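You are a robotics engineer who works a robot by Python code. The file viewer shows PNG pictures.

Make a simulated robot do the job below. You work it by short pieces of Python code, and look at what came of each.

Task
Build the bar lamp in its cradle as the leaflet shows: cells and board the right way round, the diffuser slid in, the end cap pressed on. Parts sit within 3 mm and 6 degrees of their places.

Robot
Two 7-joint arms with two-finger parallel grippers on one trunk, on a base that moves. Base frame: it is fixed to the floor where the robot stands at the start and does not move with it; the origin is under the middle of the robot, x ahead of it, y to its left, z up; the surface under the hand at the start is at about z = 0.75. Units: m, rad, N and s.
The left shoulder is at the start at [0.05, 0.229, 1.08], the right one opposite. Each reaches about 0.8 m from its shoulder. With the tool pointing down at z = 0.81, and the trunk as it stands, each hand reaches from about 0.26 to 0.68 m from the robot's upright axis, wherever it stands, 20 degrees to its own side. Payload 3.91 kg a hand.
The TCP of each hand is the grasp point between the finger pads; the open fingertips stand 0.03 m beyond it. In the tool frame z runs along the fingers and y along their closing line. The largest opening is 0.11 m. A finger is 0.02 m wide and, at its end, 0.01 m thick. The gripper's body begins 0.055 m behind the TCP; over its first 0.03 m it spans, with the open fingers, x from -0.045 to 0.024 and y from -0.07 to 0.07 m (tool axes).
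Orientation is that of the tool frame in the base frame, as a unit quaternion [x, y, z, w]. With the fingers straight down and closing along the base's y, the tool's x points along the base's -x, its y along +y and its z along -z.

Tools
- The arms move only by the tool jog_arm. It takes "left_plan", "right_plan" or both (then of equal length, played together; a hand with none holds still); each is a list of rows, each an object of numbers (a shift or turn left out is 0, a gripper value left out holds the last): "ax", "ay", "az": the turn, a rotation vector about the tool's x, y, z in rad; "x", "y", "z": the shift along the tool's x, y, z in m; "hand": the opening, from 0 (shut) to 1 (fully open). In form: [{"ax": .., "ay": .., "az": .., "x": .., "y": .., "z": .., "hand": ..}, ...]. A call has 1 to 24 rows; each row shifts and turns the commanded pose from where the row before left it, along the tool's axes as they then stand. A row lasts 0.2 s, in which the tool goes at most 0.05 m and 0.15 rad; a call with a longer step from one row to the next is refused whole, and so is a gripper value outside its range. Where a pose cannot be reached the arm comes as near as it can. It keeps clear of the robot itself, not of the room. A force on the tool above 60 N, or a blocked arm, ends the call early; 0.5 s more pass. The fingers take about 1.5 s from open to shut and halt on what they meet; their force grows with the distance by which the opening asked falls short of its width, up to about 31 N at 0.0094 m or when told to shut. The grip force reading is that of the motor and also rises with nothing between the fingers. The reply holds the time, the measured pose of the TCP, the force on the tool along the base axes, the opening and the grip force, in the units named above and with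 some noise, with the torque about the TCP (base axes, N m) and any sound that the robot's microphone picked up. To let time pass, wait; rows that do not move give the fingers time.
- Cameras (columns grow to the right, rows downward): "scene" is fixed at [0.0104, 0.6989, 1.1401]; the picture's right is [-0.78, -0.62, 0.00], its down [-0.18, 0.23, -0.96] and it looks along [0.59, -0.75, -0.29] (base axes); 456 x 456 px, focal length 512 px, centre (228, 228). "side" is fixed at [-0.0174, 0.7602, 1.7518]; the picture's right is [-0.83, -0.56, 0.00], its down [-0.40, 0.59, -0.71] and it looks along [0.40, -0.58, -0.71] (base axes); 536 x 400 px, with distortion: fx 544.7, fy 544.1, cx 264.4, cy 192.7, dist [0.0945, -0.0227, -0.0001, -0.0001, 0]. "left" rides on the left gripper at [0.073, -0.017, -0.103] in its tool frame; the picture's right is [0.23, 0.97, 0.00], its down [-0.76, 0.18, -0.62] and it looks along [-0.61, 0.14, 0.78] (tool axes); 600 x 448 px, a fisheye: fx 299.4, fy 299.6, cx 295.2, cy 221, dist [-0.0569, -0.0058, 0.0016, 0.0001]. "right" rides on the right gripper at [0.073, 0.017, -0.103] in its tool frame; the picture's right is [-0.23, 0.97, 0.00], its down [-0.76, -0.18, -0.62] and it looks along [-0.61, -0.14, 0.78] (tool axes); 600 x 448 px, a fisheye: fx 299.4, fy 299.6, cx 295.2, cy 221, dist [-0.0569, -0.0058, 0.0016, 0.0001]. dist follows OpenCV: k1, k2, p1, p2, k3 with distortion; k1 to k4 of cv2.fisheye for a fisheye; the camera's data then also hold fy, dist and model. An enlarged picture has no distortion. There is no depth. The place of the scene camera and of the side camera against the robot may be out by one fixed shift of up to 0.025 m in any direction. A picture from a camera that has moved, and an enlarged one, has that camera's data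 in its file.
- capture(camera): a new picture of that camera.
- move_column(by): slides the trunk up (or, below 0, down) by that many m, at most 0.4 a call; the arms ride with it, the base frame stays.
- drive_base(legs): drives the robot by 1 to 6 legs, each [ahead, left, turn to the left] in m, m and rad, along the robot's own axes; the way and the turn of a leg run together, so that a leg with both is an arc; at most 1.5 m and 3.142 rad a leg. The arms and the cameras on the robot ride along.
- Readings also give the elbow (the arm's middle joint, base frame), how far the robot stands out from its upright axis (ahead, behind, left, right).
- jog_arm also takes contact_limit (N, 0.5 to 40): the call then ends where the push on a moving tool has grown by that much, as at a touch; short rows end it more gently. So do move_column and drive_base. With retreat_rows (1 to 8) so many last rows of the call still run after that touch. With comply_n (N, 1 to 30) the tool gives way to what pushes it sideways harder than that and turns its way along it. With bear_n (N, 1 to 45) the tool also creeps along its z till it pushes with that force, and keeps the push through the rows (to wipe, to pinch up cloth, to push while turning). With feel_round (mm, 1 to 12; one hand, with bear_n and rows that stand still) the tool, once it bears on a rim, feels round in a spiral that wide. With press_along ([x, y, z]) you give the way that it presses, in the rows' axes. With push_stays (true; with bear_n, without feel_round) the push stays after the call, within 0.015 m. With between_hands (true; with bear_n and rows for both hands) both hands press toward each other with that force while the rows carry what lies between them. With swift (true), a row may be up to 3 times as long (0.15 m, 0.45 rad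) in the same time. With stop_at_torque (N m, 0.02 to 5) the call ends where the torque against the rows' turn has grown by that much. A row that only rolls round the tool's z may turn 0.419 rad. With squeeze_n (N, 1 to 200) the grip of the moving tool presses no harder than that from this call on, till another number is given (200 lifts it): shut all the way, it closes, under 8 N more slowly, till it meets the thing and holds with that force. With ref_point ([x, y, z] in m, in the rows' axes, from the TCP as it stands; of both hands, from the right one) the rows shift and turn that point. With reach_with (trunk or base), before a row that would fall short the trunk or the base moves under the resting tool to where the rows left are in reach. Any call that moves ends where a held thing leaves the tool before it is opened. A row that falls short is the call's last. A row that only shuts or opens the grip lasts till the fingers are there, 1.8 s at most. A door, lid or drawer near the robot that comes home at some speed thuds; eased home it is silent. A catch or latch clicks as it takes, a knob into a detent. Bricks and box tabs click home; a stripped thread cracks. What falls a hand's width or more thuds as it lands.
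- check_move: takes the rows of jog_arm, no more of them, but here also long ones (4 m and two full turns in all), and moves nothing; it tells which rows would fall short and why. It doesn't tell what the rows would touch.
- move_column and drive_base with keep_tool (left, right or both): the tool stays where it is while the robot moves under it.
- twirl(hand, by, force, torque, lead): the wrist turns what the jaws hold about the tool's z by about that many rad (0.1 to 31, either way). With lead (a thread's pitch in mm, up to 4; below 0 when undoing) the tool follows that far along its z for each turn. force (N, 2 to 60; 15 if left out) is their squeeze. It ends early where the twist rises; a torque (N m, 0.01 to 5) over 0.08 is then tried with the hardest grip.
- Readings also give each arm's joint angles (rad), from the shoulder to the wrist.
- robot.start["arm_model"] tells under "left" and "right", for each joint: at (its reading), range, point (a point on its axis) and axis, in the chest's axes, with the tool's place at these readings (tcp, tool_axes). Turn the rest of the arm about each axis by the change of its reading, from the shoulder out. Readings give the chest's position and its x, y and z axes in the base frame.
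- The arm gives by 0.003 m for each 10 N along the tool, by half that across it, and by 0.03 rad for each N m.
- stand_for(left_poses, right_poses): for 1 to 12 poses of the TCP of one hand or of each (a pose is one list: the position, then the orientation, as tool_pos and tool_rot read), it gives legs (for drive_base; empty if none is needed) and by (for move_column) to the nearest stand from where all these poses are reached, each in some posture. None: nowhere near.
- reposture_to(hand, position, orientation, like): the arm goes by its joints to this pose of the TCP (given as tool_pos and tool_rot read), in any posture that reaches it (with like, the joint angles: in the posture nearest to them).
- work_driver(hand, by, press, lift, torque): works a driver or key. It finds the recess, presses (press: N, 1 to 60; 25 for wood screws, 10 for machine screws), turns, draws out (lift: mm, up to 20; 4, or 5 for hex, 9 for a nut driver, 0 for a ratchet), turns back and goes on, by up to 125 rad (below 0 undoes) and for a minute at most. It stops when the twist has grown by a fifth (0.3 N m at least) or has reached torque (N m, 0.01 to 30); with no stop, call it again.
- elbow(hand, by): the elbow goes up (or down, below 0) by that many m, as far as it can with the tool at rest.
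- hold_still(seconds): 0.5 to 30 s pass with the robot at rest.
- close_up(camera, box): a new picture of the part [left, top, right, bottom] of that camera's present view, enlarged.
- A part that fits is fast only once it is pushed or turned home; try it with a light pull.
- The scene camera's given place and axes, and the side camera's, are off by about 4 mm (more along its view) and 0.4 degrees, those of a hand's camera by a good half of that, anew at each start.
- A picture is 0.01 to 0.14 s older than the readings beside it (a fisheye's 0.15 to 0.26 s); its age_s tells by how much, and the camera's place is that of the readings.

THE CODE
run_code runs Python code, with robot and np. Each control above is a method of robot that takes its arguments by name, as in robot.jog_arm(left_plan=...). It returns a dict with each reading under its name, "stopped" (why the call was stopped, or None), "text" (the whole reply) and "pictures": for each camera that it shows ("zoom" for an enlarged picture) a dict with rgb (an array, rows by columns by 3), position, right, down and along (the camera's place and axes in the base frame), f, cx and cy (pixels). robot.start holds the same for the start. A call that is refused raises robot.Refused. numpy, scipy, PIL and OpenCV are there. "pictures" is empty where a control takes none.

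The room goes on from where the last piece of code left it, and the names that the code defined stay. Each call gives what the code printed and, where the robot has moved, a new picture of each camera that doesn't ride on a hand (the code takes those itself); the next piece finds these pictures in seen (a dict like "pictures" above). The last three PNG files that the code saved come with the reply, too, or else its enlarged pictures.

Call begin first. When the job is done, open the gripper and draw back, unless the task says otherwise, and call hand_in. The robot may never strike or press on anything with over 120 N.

Request:
begin()

```text
The code runs in /workdir/runs/start0.
time_s: 0.0
left_tool_pos: [0.5146, 0.2919, 1.1125]
left_tool_rot: [0.0, 1.0, 0.0, 0.001]
left_wrist_force: [0.8, 0.2, -1.1]
left_wrist_torque: [-0.01, -0.01, -0.01]
left_finger_gap: 0.1103
left_gripper_force: 0.2
left_joint angles: [1.948, 0.728, -1.45, 1.241, -1.408, 2.011, -2.573]
left_elbow: [0.2756, 0.4192, 1.1726]
right_tool_pos: [0.4044, -0.0996, 1.0964]
right_tool_rot: [0.0, 1.0, 0.002, 0.0]
right_wrist_force: [0.0, 1.1, 0.1]
right_wrist_torque: [0.02, -0.01, 0.01]
right_finger_gap: 0.1099
right_gripper_force: 0.1
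right_joint angles: [1.855, 0.497, -1.257, 1.71, -1.234, 1.965, -1.819]
right_elbow: [0.3168, -0.3592, 1.1648]
trunk travel left (down, up): [-0.3, 0.203]
robot x, y, heading: [-0.0018, 0.002, -0.004]
stands out: [0.562, 0.295, 0.484, 0.427]
chest position: [-0.0006, -0.0011, 1.0795]
chest axes: [[1.0, 0.0, 0.0], [0.0, 1.0, 0.0], [0.0, 0.0, 1.0]]
at 0 s; pictures: scene, side
```

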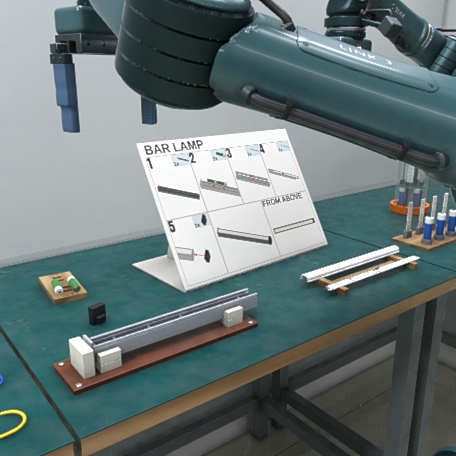

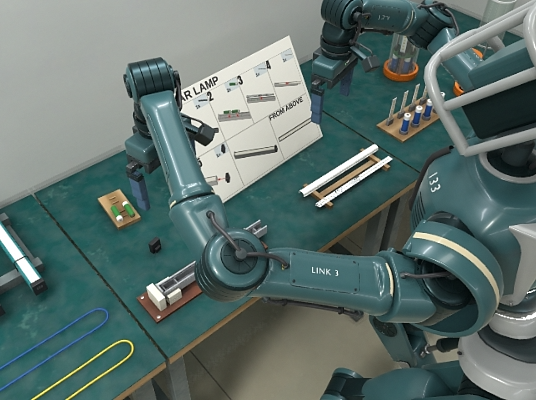

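```python
from PIL import Image
import cv2
def save(p,name,scale=1):
    im=Image.fromarray(p['rgb'] if isinstance(p,dict) else p)
    if scale!=1: im=im.resize((int(im.width*scale),int(im.height*scale)),Image.LANCZOS)
    im.save(name)
print(robot.start.keys())
print(robot.start['arm_model'])
r=robot.close_up(camera='scene',box=[125,115,335,305]); save(r['pictures']['zoom'],'a.png')
print(r['text'])
print({k:v for k,v in r['pictures']['zoom'].items() if k!='rgb'}, r['pictures']['zoom']['rgb'].shape)
r=robot.capture(camera='left'); save(r['pictures']['left'],'b.png')
print({k:v for k,v in r['pictures']['left'].items() if k!='rgb'})
r=robot.capture(camera='right'); save(r['pictures']['right'],'c.png')
print({k:v for k,v in r['pictures']['right'].items() if k!='rgb'})
```

```text
dict_keys(['stopped', 'text', 'time_s', 'left_tool_pos', 'left_tool_rot', 'left_wrist_force', 'left_wrist_torque', 'left_finger_gap', 'left_gripper_force', 'left_joint angles', 'left_elbow', 'right_tool_pos', 'right_tool_rot', 'right_wrist_force', 'right_wrist_torque', 'right_finger_gap', 'right_gripper_force', 'right_joint angles', 'right_elbow', 'trunk travel left (down, up)', 'robot x, y, heading', 'stands out', 'chest position', 'chest axes', 'pictures', 'arm_model'])
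{'left': {'at': [1.94814, 0.72745, -1.44985, 1.24163, -1.40918, 2.00992, -2.57331], 'range': [[-1.15192, 2.96706], [-0.40143, 2.56563], [-2.56563, 2.56563], [0.03491, 2.51327], [-2.86234, 2.86234], [-2.00713, 2.00713], [-3.00197, 3.00197]], 'point': [[0.05, 0.1646, 0.0], [0.05, 0.229, 0.0], [0.1146, 0.2908, 0.0256], [0.2766, 0.4203, 0.0924], [0.3593, 0.391, 0.1362], [0.515, 0.2917, 0.2229], [0.515, 0.2917, 0.1679]], 'axis': [[0.0, -1.0, 0.0], [-0.3685, 0.0, 0.9296], [-0.6943, -0.665, -0.2752], [0.4404, -0.0901, -0.8933], [-0.7631, 0.4866, -0.4253], [0.5377, 0.8431, -0.0001], [0.0, 0.0002, 1.0]], 'slides': [False, False, False, False, False, False, False], 'tcp': [0.515, 0.2917, 0.0329], 'tool_axes': [[-1.0, -0.0006, 0.0], [-0.0006, 1.0, -0.0002], [0.0, -0.0002, -1.0]]}, 'right': {'at': [1.85598, 0.49707, -1.25681, 1.71007, -1.23395, 1.96594, -1.81933], 'range': [[-1.15192, 2.96706], [-0.40143, 2.56563], [-2.56563, 2.56563], [0.03491, 2.51327], [-2.86234, 2.86234], [-2.00713, 2.00713], [-3.00197, 3.00197]], 'point': [[0.05, -0.1646, 0.0], [0.05, -0.229, 0.0], [0.1284, -0.2733, 0.023], [0.3185, -0.3601, 0.0851], [0.358, -0.2814, 0.1282], [0.4045, -0.099, 0.2069], [0.4044, -0.0989, 0.1519]], 'axis': [[0.0, -1.0, 0.0], [0.2813, 0.0, -0.9596], [0.8435, -0.4768, 0.2472], [-0.4088, -0.2715, 0.8713], [0.2279, 0.8941, 0.3856], [-0.9692, 0.2464, 0.0013], [-0.0011, 0.001, -1.0]], 'slides': [False, False, False, False, False, False, False], 'tcp': [0.4043, -0.0988, 0.0169], 'tool_axes': [[-1.0, 0.0005, 0.0011], [0.0005, 1.0, 0.001], [-0.0011, 0.001, -1.0]]}}
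2.17 times; it has an f, cx and cy of its own
{'position': array([0.0104, 0.6989, 1.1401]), 'right': array([-0.7831, -0.6218,  0.    ]), 'down': array([-0.1814,  0.2284, -0.9565]), 'along': array([ 0.5948, -0.7491, -0.2917]), 'f': 1112.4, 'cx': 223.7, 'cy': 267.1, 'age_s': 0.069} (456, 456, 3)
{'position': array([0.4423, 0.2744, 1.2162]), 'right': array([-0.2279,  0.9737,  0.    ]), 'down': array([0.7609, 0.1781, 0.624 ]), 'along': array([ 0.6075,  0.1422, -0.7815]), 'f': 299.4, 'cx': 295.2, 'cy': 221.0, 'fy': 299.6, 'dist': array([-0.0569, -0.0058,  0.0016,  0.0001]), 'model': 'fisheye', 'age_s': 0.184}
{'position': array([ 0.3313, -0.0815,  1.1994]), 'right': array([2.286e-01, 9.735e-01, 8.000e-04]), 'down': array([ 0.7625, -0.1795,  0.6216]), 'along': array([ 0.6053, -0.1415, -0.7834]), 'f': 299.4, 'cx': 295.2, 'cy': 221.0, 'fy': 299.6, 'dist': array([-0.0569, -0.0058,  0.0016,  0.0001]), 'model': 'fisheye', 'age_s': 0.207}
at 0 s; pictures: a.png, b.png, c.png
```

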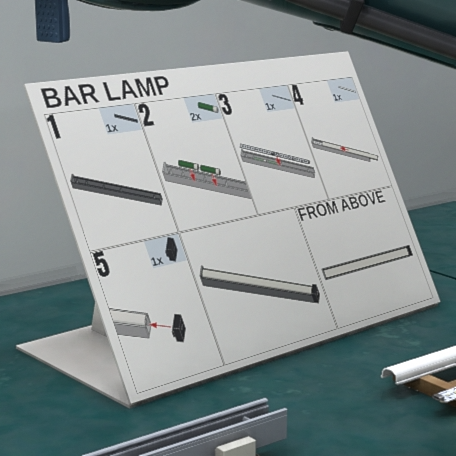

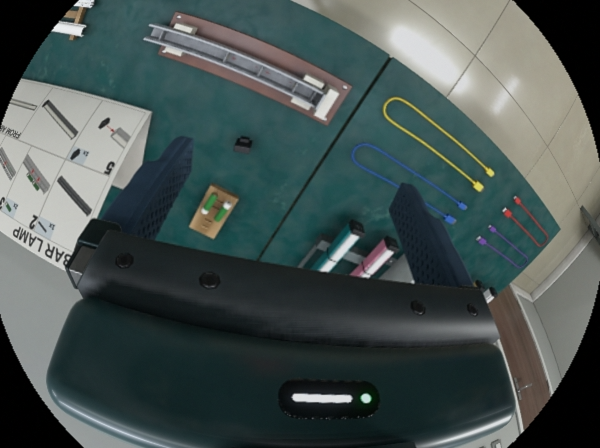

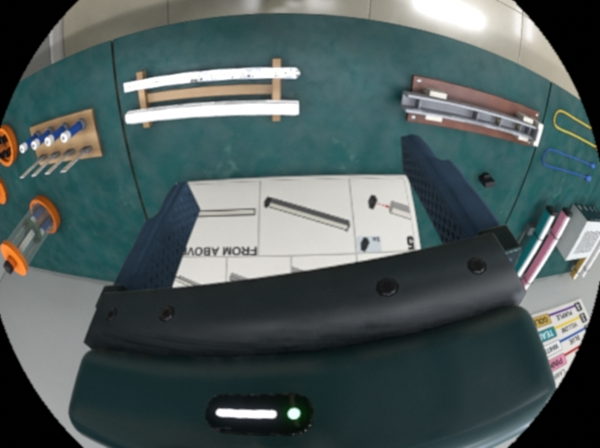

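```python
def zoom(cam,box,name=None,scale=1):
    r=robot.close_up(camera=cam,box=box); p=r['pictures']['zoom']
    if name: save(p,name,scale)
    return p
zoom('scene',[190,145,250,205],'a.png',2)
zoom('scene',[225,145,285,205],'b.png',2)
zoom('scene',[255,138,315,198],'c.png',2)
```

```text
at 0 s; pictures: a.png, b.png, c.png
```

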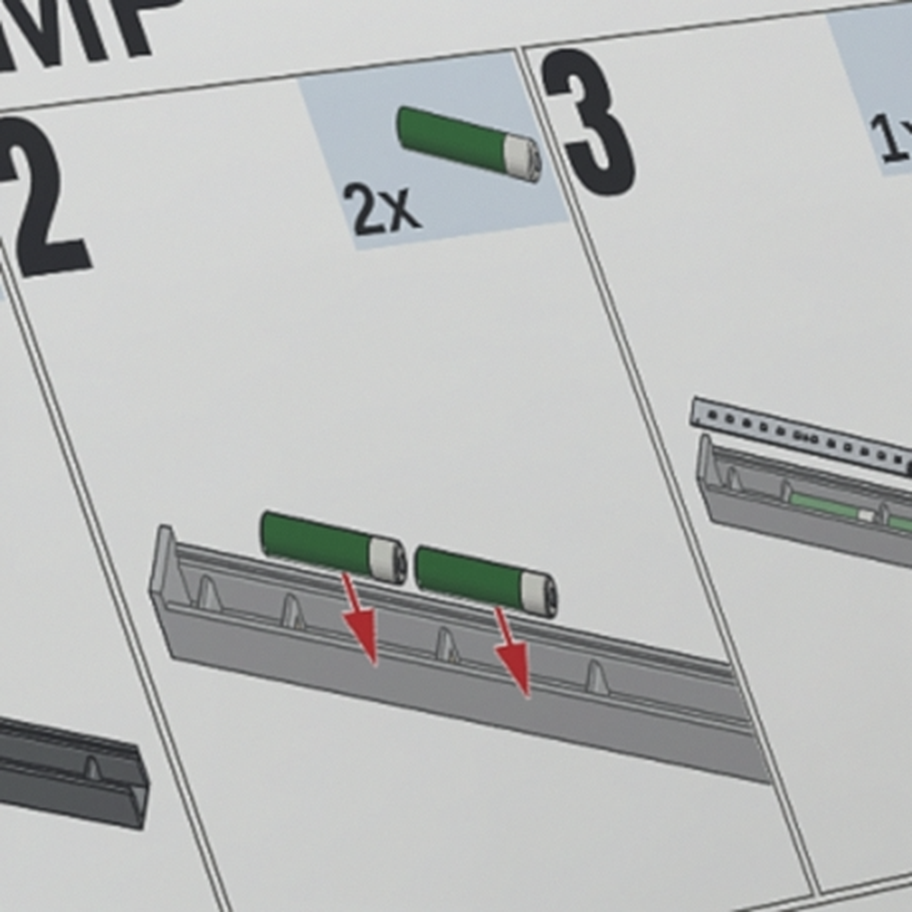

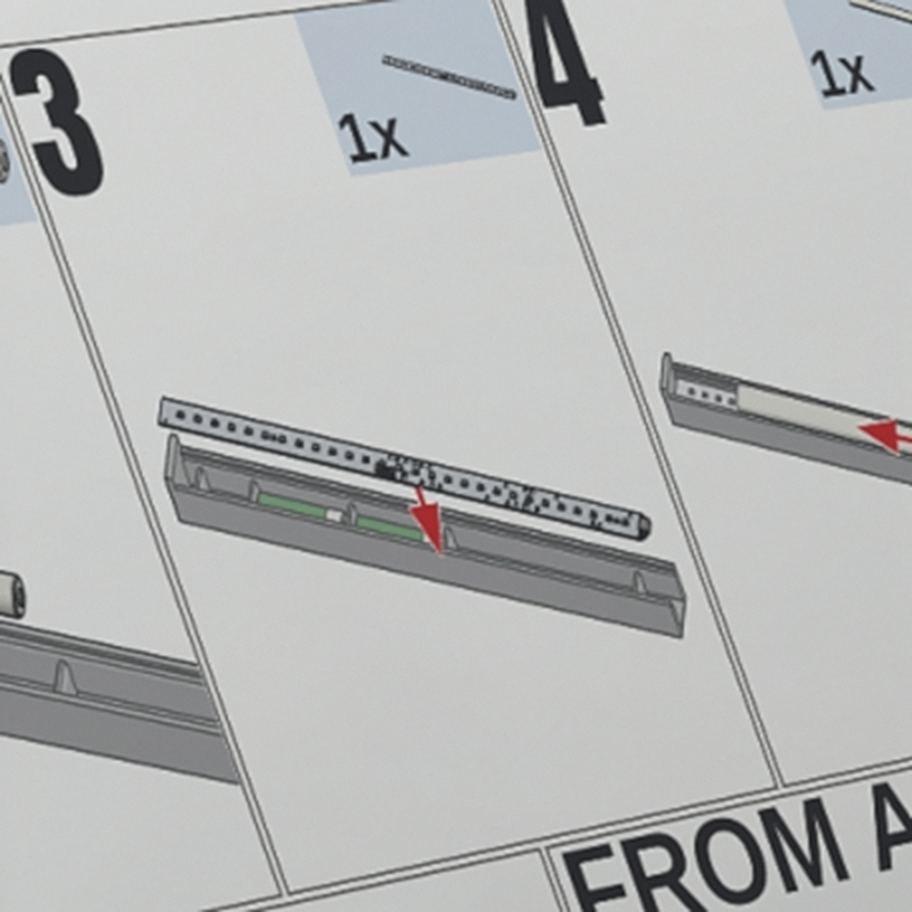

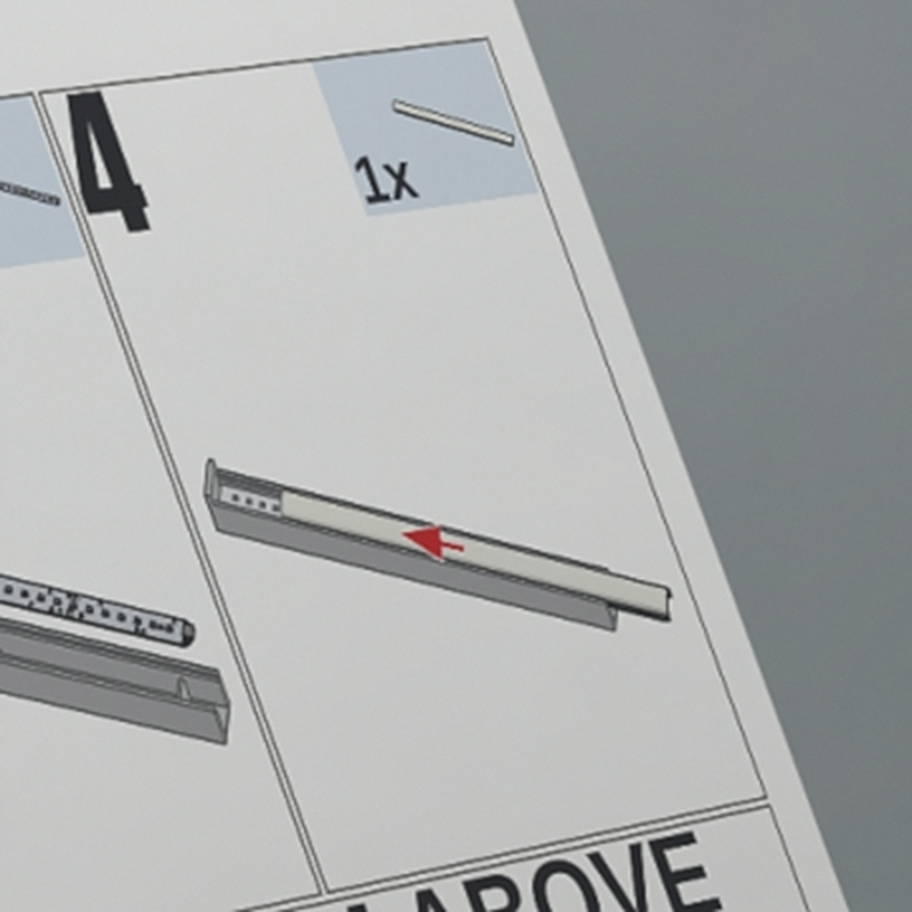

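```python
zoom('scene',[165,212,225,272],'a.png',2)
zoom('scene',[212,205,278,271],'b.png',2)
zoom('scene',[262,192,322,252],'c.png',2)
```

```text
at 0 s; pictures: a.png, b.png, c.png
```

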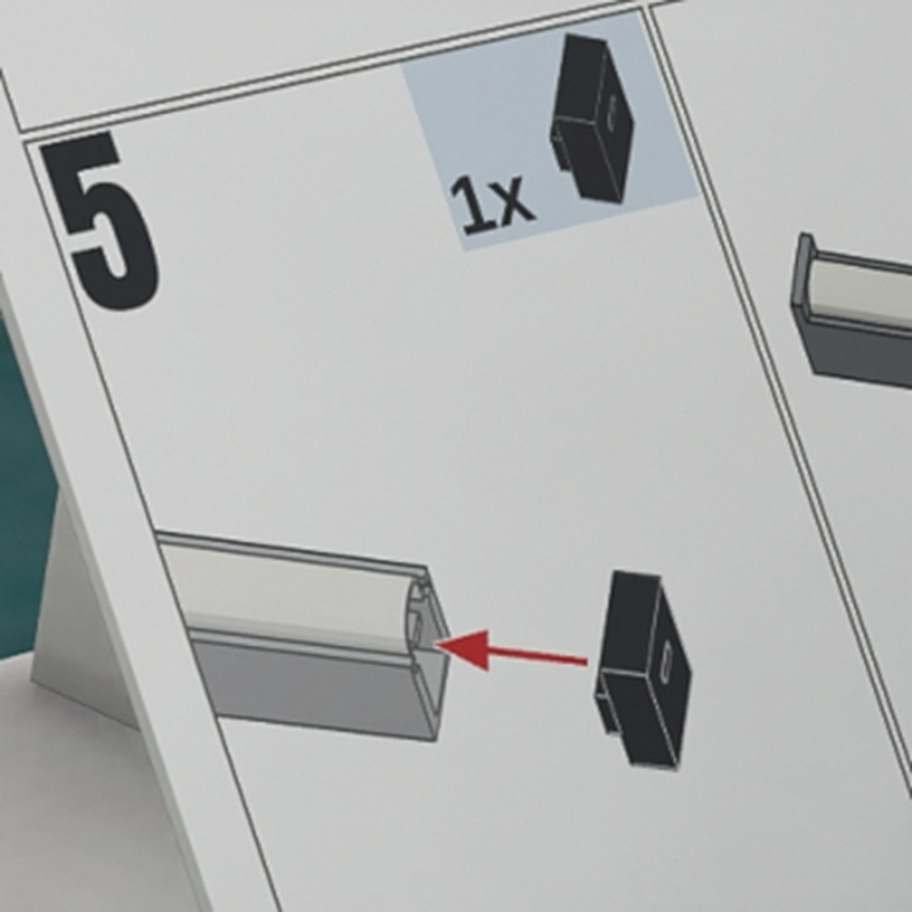

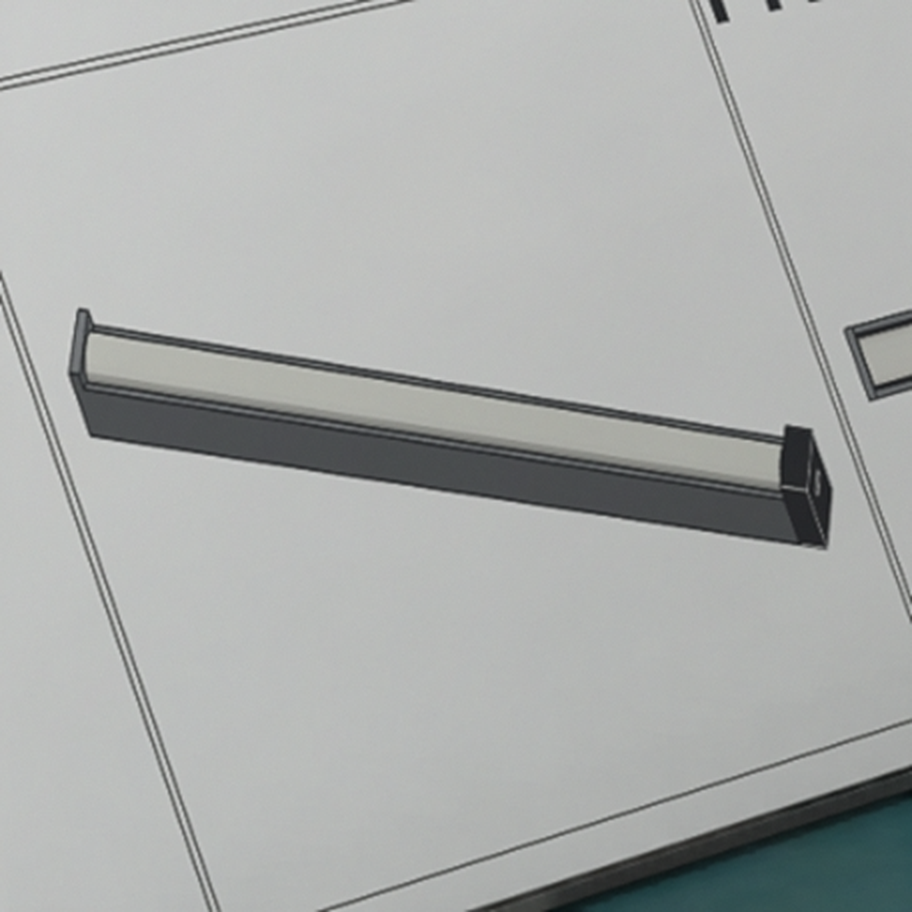

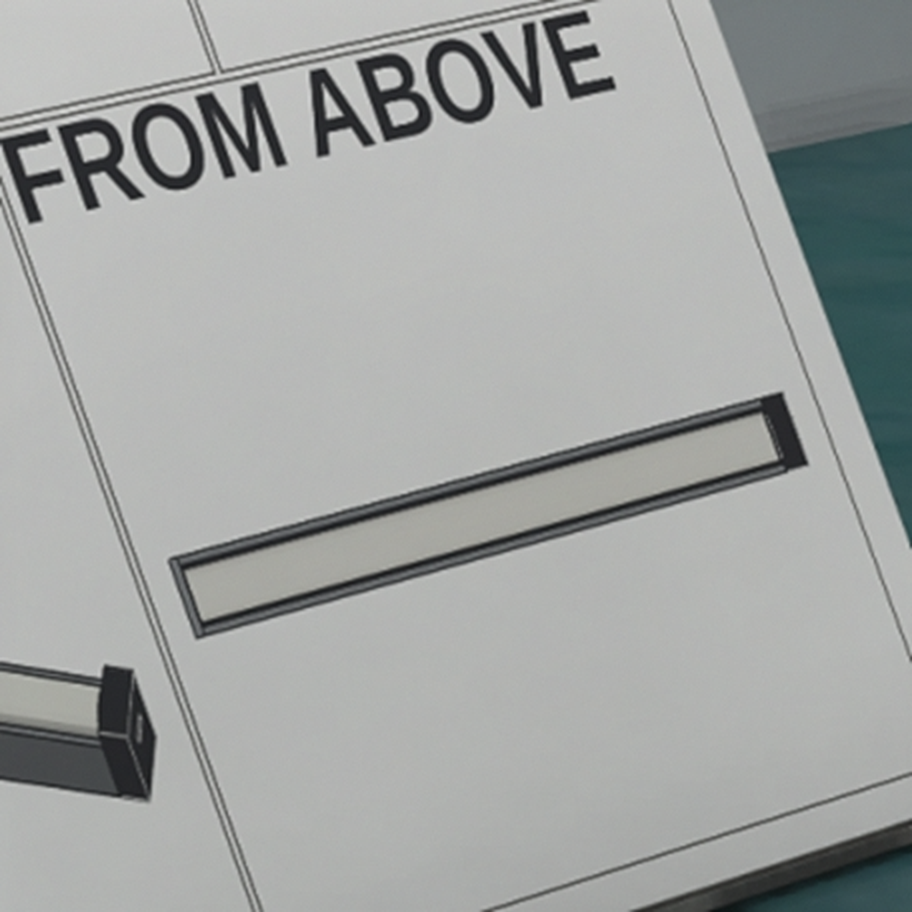

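```python
zoom('scene',[45,240,265,420],'a.png',2)
zoom('scene',[30,255,120,345],'b.png',2)
zoom('scene',[295,210,425,340],'c.png',2)
```

```text
at 0 s; pictures: a.png, b.png, c.png
```

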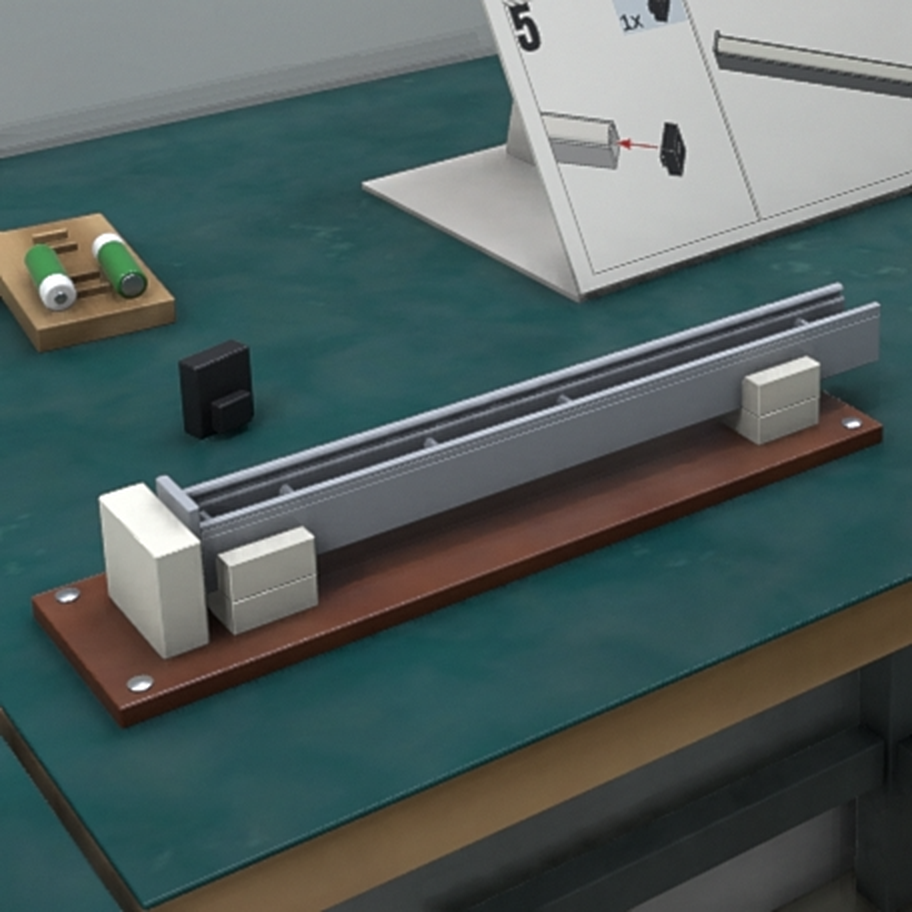

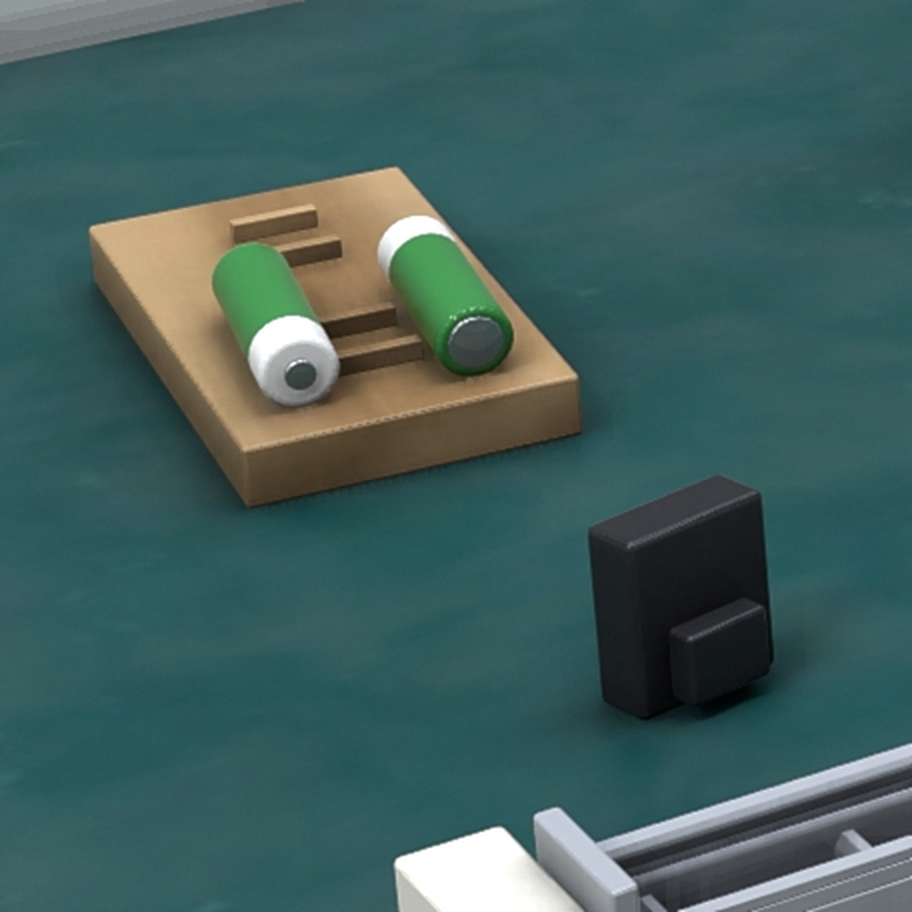

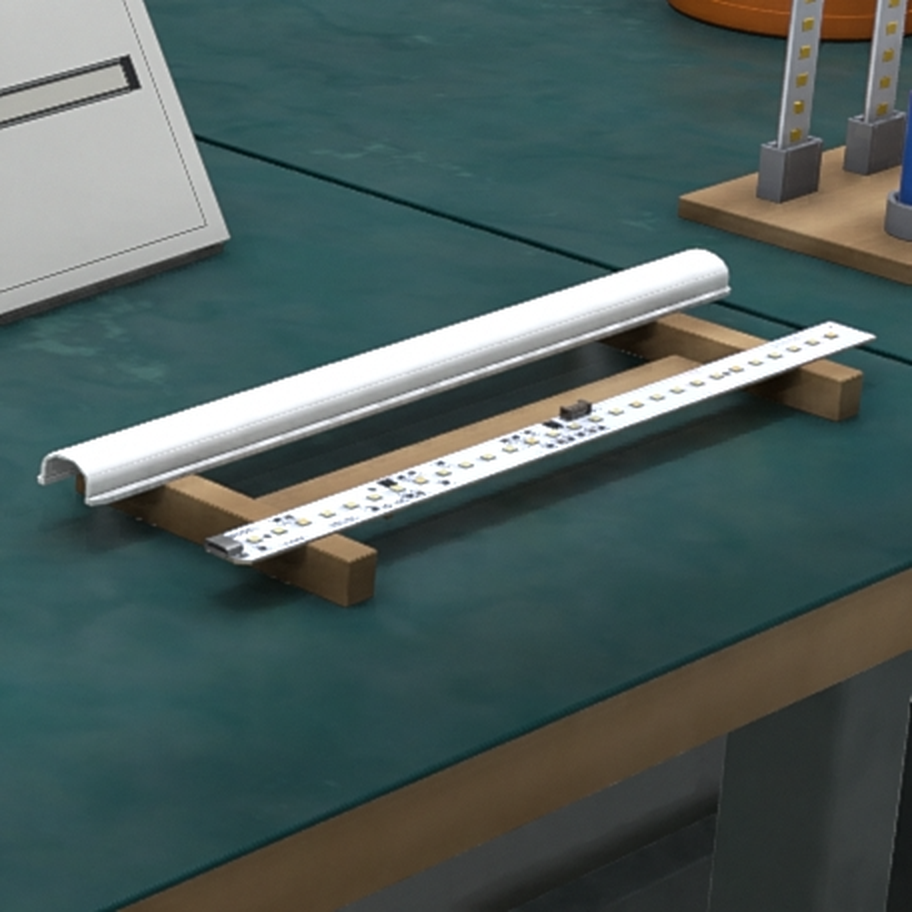

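```python
from scipy.spatial.transform import Rotation as Rot
np.set_printoptions(precision=4,suppress=True,linewidth=160)
def ray(p,u,v):
    f=p['f']; fy=p.get('fy',f)
    x=(u-p['cx'])/f; y=(v-p['cy'])/fy
    if 'dist' in p and p['dist'] is not None:
        K=np.array([[f,0,p['cx']],[0,fy,p['cy']],[0,0,1.]])
        pt=np.array([[[u,v]]],float)
        if p.get('model')=='fisheye':
            x,y=cv2.fisheye.undistortPoints(pt,K,np.array(p['dist'],float))[0,0]
        else:
            x,y=cv2.undistortPoints(pt,K,np.array(p['dist'],float))[0,0]
    d=x*np.array(p['right'])+y*np.array(p['down'])+np.array(p['along'])
    return np.array(p['position'],float),d/np.linalg.norm(d)
def onz(p,u,v,z):
    o,d=ray(p,u,v); return o+d*(z-o[2])/d[2]
def proj(p,X):
    X=np.atleast_2d(np.array(X,float))-np.array(p['position'])
    c=np.stack([X@p['right'],X@p['down'],X@p['along']],1)
    f=p['f']; fy=p.get('fy',f)
    K=np.array([[f,0,p['cx']],[0,fy,p['cy']],[0,0,1.]])
    if 'dist' in p and p['dist'] is not None:
        if p.get('model')=='fisheye':
            return cv2.fisheye.projectPoints(c[None],np.zeros(3),np.zeros(3),K,np.array(p['dist'],float))[0][0]
        return cv2.projectPoints(c,np.zeros(3),np.zeros(3),K,np.array(p['dist'],float))[0][:,0]
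    return np.stack([c[:,0]/c[:,2]*f+p['cx'],c[:,1]/c[:,2]*fy+p['cy']],1)
def tri(rays):
    A=np.zeros((3,3));b=np.zeros(3)
    for o,d in rays:
        M=np.eye(3)-np.outer(d,d);A+=M;b+=M@o
    X=np.linalg.solve(A,b)
    return X,[float(np.linalg.norm(np.cross(X-o,d))) for o,d in rays]
def info(p): return {k:v for k,v in p.items() if k!='rgb'}
pL=zoom('left',[130,0,370,140],'a.png',2);print(info(pL),pL['rgb'].shape)
pL2=zoom('left',[170,120,290,250],'b.png',2);print(info(pL2),pL2['rgb'].shape)
pR=zoom('right',[110,30,320,150],'c.png',2);print(info(pR),pR['rgb'].shape)
```

```text
{'position': array([0.4423, 0.2744, 1.2162]), 'right': array([-0.2279,  0.9737,  0.    ]), 'down': array([0.7609, 0.1781, 0.624 ]), 'along': array([ 0.6075,  0.1422, -0.7815]), 'f': 489.0, 'cx': 434.8, 'cy': 659.3, 'age_s': 0.184} (600, 600, 3)
{'position': array([0.4423, 0.2744, 1.2162]), 'right': array([-0.2279,  0.9737,  0.    ]), 'down': array([0.7609, 0.1781, 0.624 ]), 'along': array([ 0.6075,  0.1422, -0.7815]), 'f': 1234.0, 'cx': 602.7, 'cy': 471.0, 'age_s': 0.184} (600, 600, 3)
{'position': array([ 0.3313, -0.0815,  1.1994]), 'right': array([0.2286, 0.9735, 0.0008]), 'down': array([ 0.7625, -0.1795,  0.6216]), 'along': array([ 0.6053, -0.1415, -0.7834]), 'f': 571.2, 'cx': 542.8, 'cy': 648.9, 'age_s': 0.207} (600, 600, 3)
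at 0 s; pictures: a.png, b.png, c.png
```

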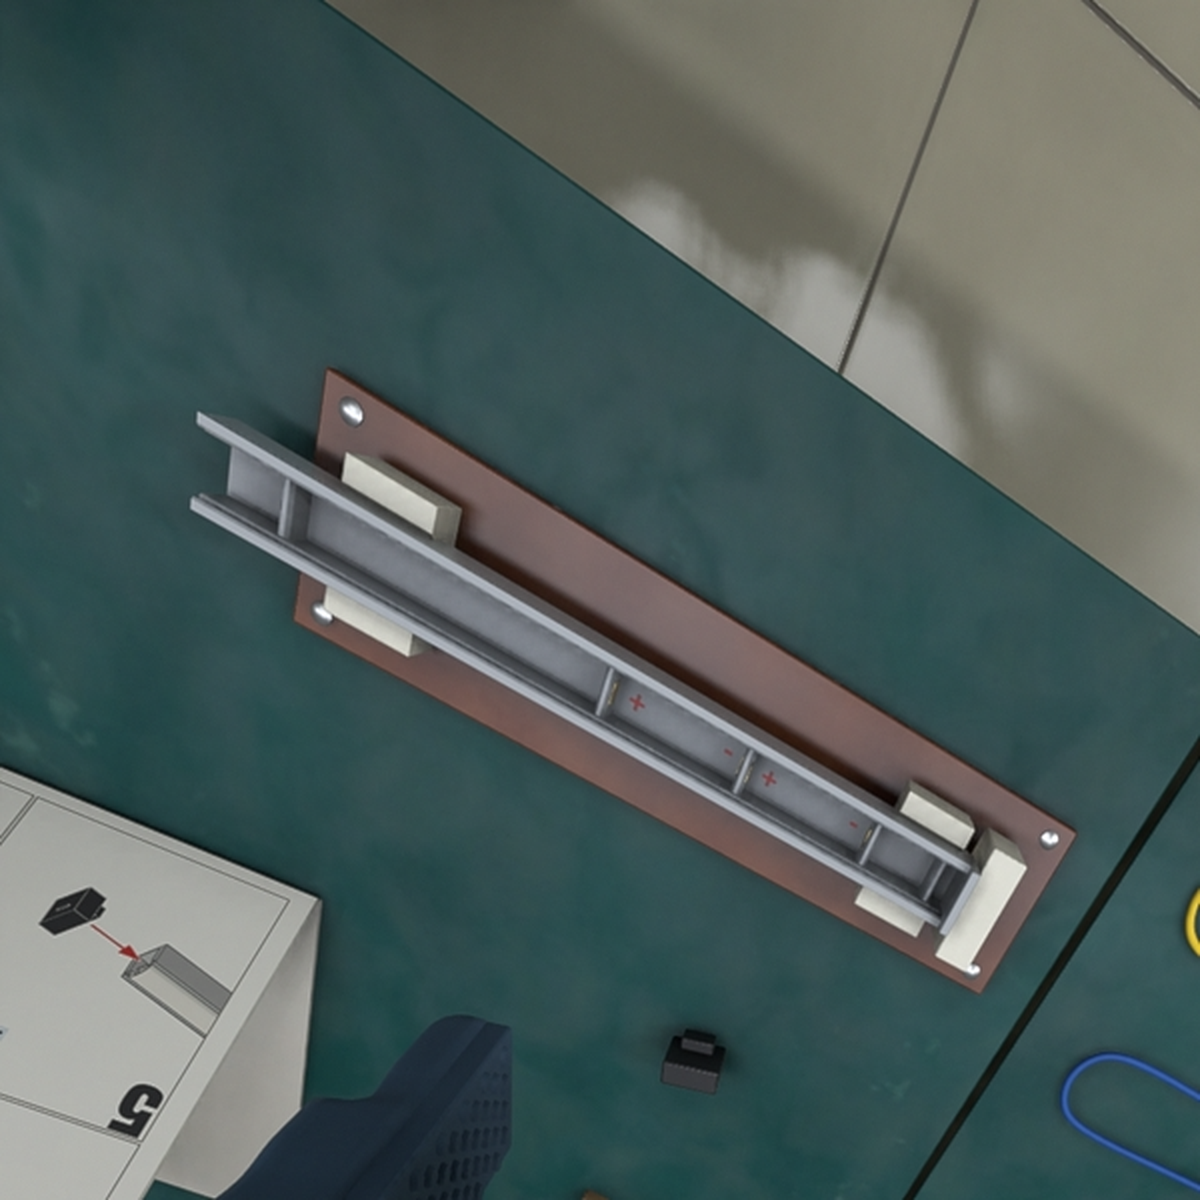

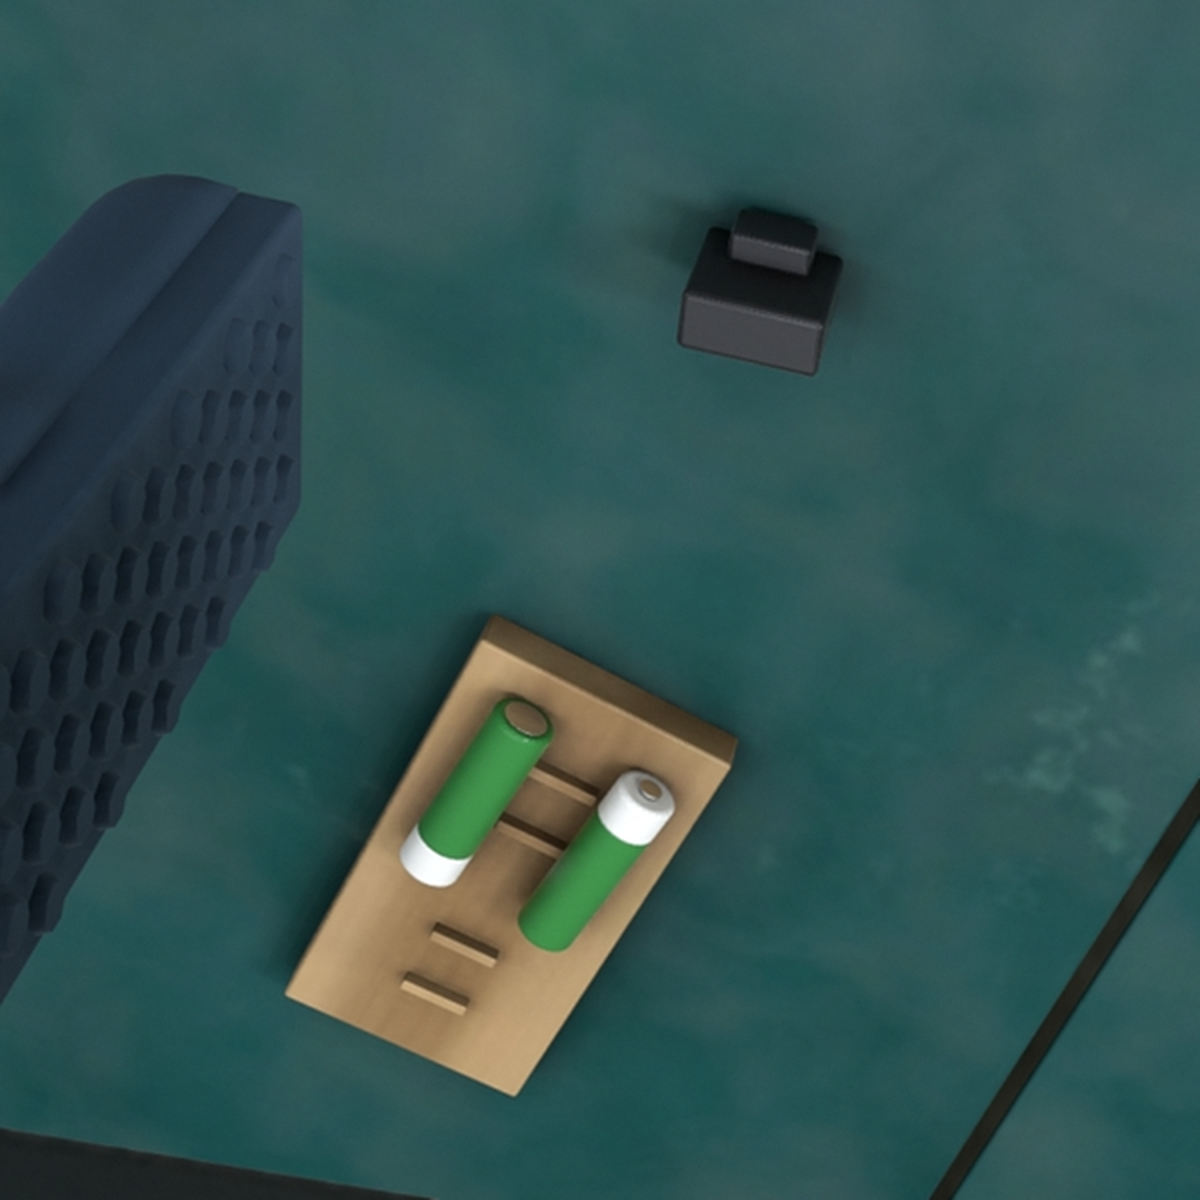

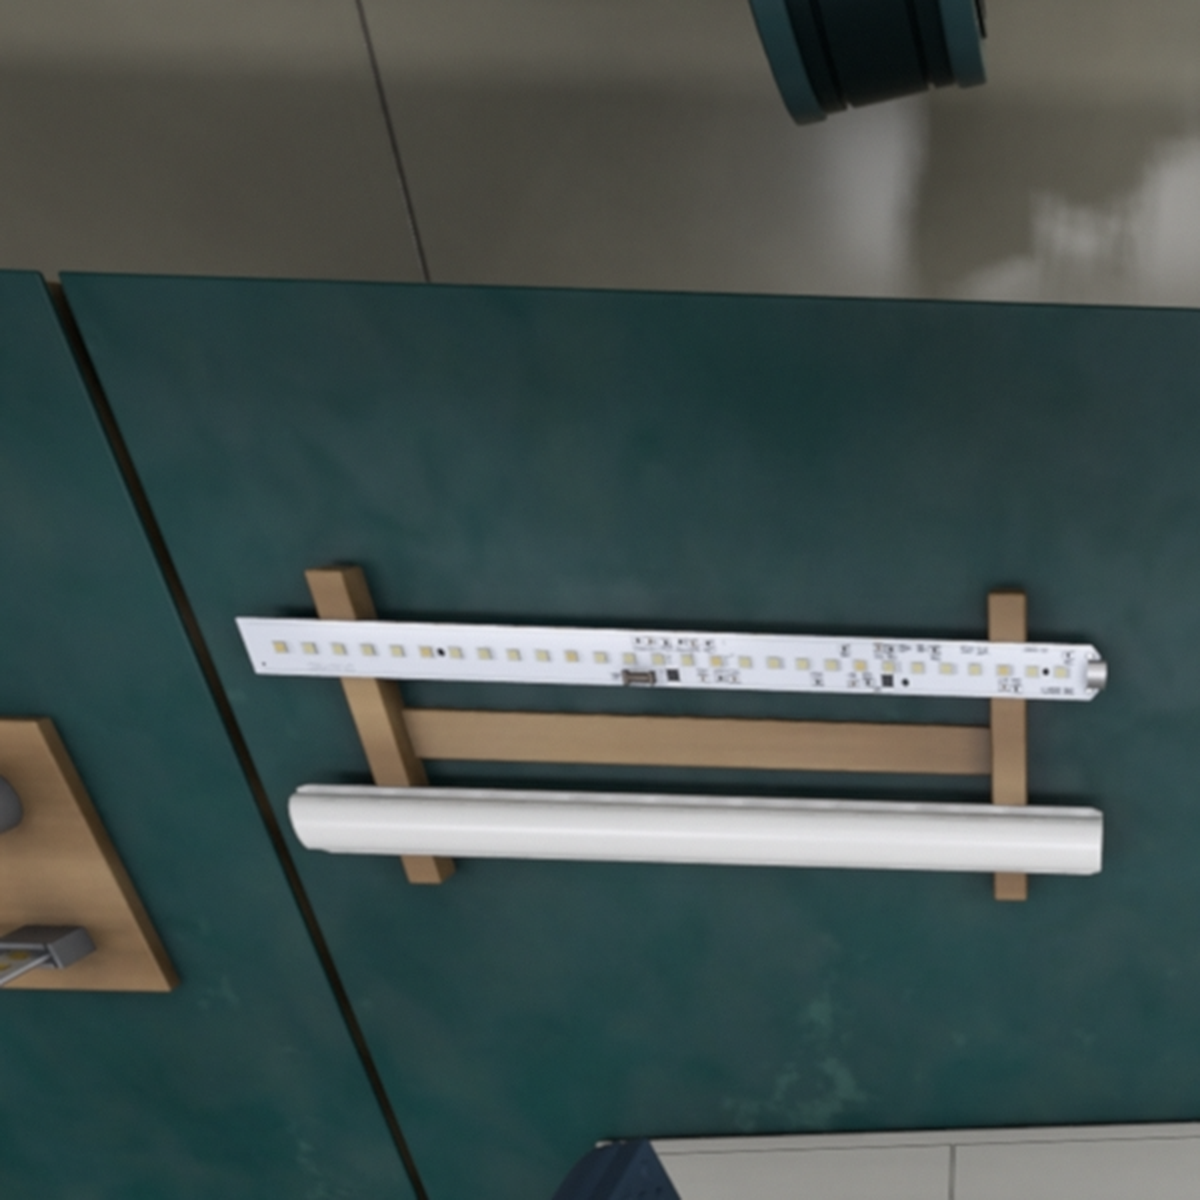

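```python
def R2(p,u,v,s=2): return ray(p,(u+.5)/s-.5,(v+.5)/s-.5)
def Z2(p,u,v,z,s=2): return onz(p,(u+.5)/s-.5,(v+.5)/s-.5,z)
pS=zoom('scene',[45,240,265,420]); pS2=zoom('scene',[30,255,120,345]); pS3=zoom('scene',[295,210,425,340])
# housing open-end top corners
print('near top open',tri([R2(pL,198,412),R2(pS,879,303)]))
print('far top open',tri([R2(pL,191,506),R2(pS,838,284)]))
print('screw near open',tri([R2(pL,352,411),R2(pS,852,424)]))
print('screw near closed',tri([R2(pL,1050,838),R2(pS,140,684)]))
print('screw far closed',tri([R2(pL,973,969),R2(pS,67,595)]))
print('cell1 plus',tri([R2(pL2,649,789),R2(pS2,301,374)]))
print('cell2 minus',tri([R2(pL2,526,717),R2(pS2,474,343)]))
print('cap top',tri([R2(pL2,750,333),R2(pS2,675,511)]))
print('board corner',tri([R2(pR,236,617),R2(pS3,875,337)]))
print('board corner2',tri([R2(pR,257,672),R2(pS3,832,321)]))
print('board port',tri([R2(pR,1098,674),R2(pS3,225,543)]))
print('diff end',tri([R2(pR,1102,812),R2(pS3,90,503)]))
for n,(u,v) in {'a':(0,765),'b':(322,898)}.items(): print('leaflet',Z2(pL,u,v,0.75))
print(Z2(pR,600,1143,.75),Z2(pR,1199,1122,.75))
print('table edge',Z2(pR,60,272,.75),Z2(pR,1199,308,.75),Z2(pL,325,0,.75),Z2(pL,1199,635,.75))
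```

```text
near top open (array([0.4602, 0.0561, 0.7881]), [0.0006595524499583801, 0.000659552449958344])
far top open (array([0.4859, 0.0488, 0.787 ]), [0.0005686962369613198, 0.0005686962369613663])
screw near open (array([0.449 , 0.0896, 0.7515]), [0.0009962636133398833, 0.0009962636133399132])
screw near closed (array([0.5213, 0.3712, 0.7535]), [0.003294337313345854, 0.0032943373133456732])
screw far closed (array([0.5831, 0.3553, 0.7537]), [0.0031866961482854114, 0.00318669614828517])
cell1 plus (array([0.779 , 0.2235, 0.7613]), [0.0027630319543078896, 0.0027630319543078125])
cell2 minus (array([0.7665, 0.1956, 0.7608]), [0.002375411809072172, 0.002375411809072118])
cap top (array([0.6584, 0.234 , 0.774 ]), [0.002707989321299752, 0.0027079893212995886])
board corner (array([ 0.3275, -0.3693,  0.7581]), [0.0040979221474741, 0.004097922147474173])
board corner2 (array([ 0.3428, -0.3736,  0.7585]), [0.003515843434894131, 0.0035158434348941513])
board port (array([ 0.4067, -0.0941,  0.7614]), [0.0010289564668979714, 0.0010289564668980054])
diff end (array([ 0.4519, -0.1028,  0.7579]), [0.0010591157602298066, 0.0010591157602298717])
leaflet [ 0.598  -0.0644  0.75  ]
leaflet [0.6232 0.0612 0.75  ]
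[ 0.5406 -0.3565  0.75  ] [ 0.5921 -0.0905  0.75  ]
table edge [ 0.2359 -0.3676  0.75  ] [ 0.3201 -0.044   0.75  ] [0.3585 0.0904 0.75  ] [0.4418 0.4065 0.75  ]
at 0 s; pictures: 017_zoom.png, 018_zoom.png, 019_zoom.png
```

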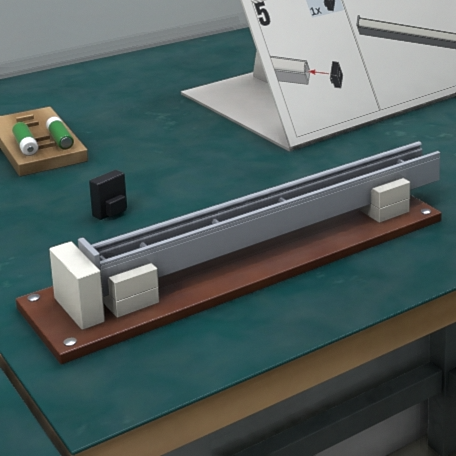

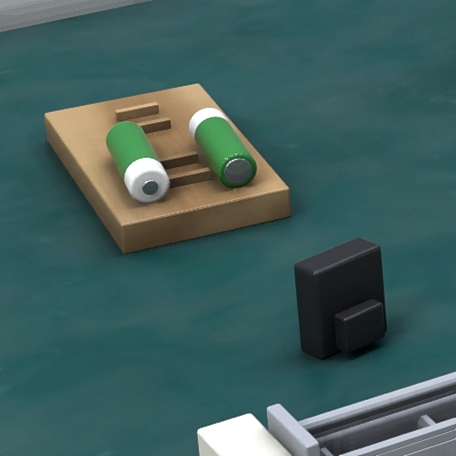

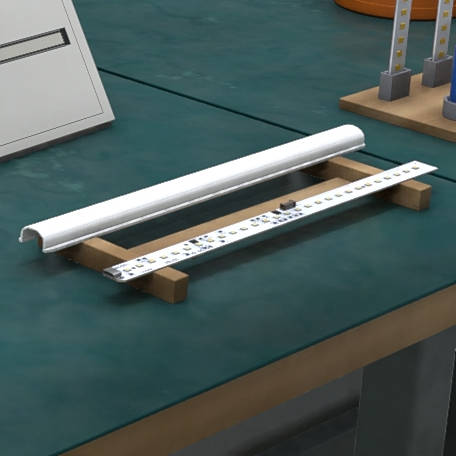

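```python
th=-np.radians(14.7)
nv=np.array([np.cos(th),np.sin(th),0]); tv=np.array([-np.sin(th),np.cos(th),0]); zv=np.array([0,0,1.])
def Rdown(yaw):
    return Rot.from_euler('z',yaw)*Rot.from_quat([0,1,0,0])
def pose(p,R): return list(map(float,p))+list(map(float,R.as_quat()))
T=lambda n,t,z: n*nv+t*tv+z*zv
L=[pose(T(.73,.39,.79),Rdown(th)),pose(T(.73,.42,.85),Rdown(th)),pose(T(.444,.40,.82),Rdown(th-np.pi/2)),pose(T(.444,.35,.82),Rdown(th+np.pi/2))]
Rr=[pose(T(.417,-.13,.79),Rdown(th+np.pi/2)),pose(T(.444,.32,.82),Rdown(th-np.pi/2))]
print(robot.stand_for(left_poses=L)['text'])
print(robot.stand_for(left_poses=L,right_poses=Rr)['text'])
zoom('side',[130,150,536,400],'a.png',2)
zoom('scene',[150,250,456,456],'b.png',2)
zoom('right',[150,0,450,60],'c.png',2)
```

```text
legs: [[0.225, 0.15, 0.0], [0.0, 0.0, -0.262]]
by: 0.0
legs: [[0.225, 0.15, 0.0], [0.0, 0.0, -0.262]]
by: 0.0
at 0 s; pictures: scene, side, a.png, b.png, c.png
```

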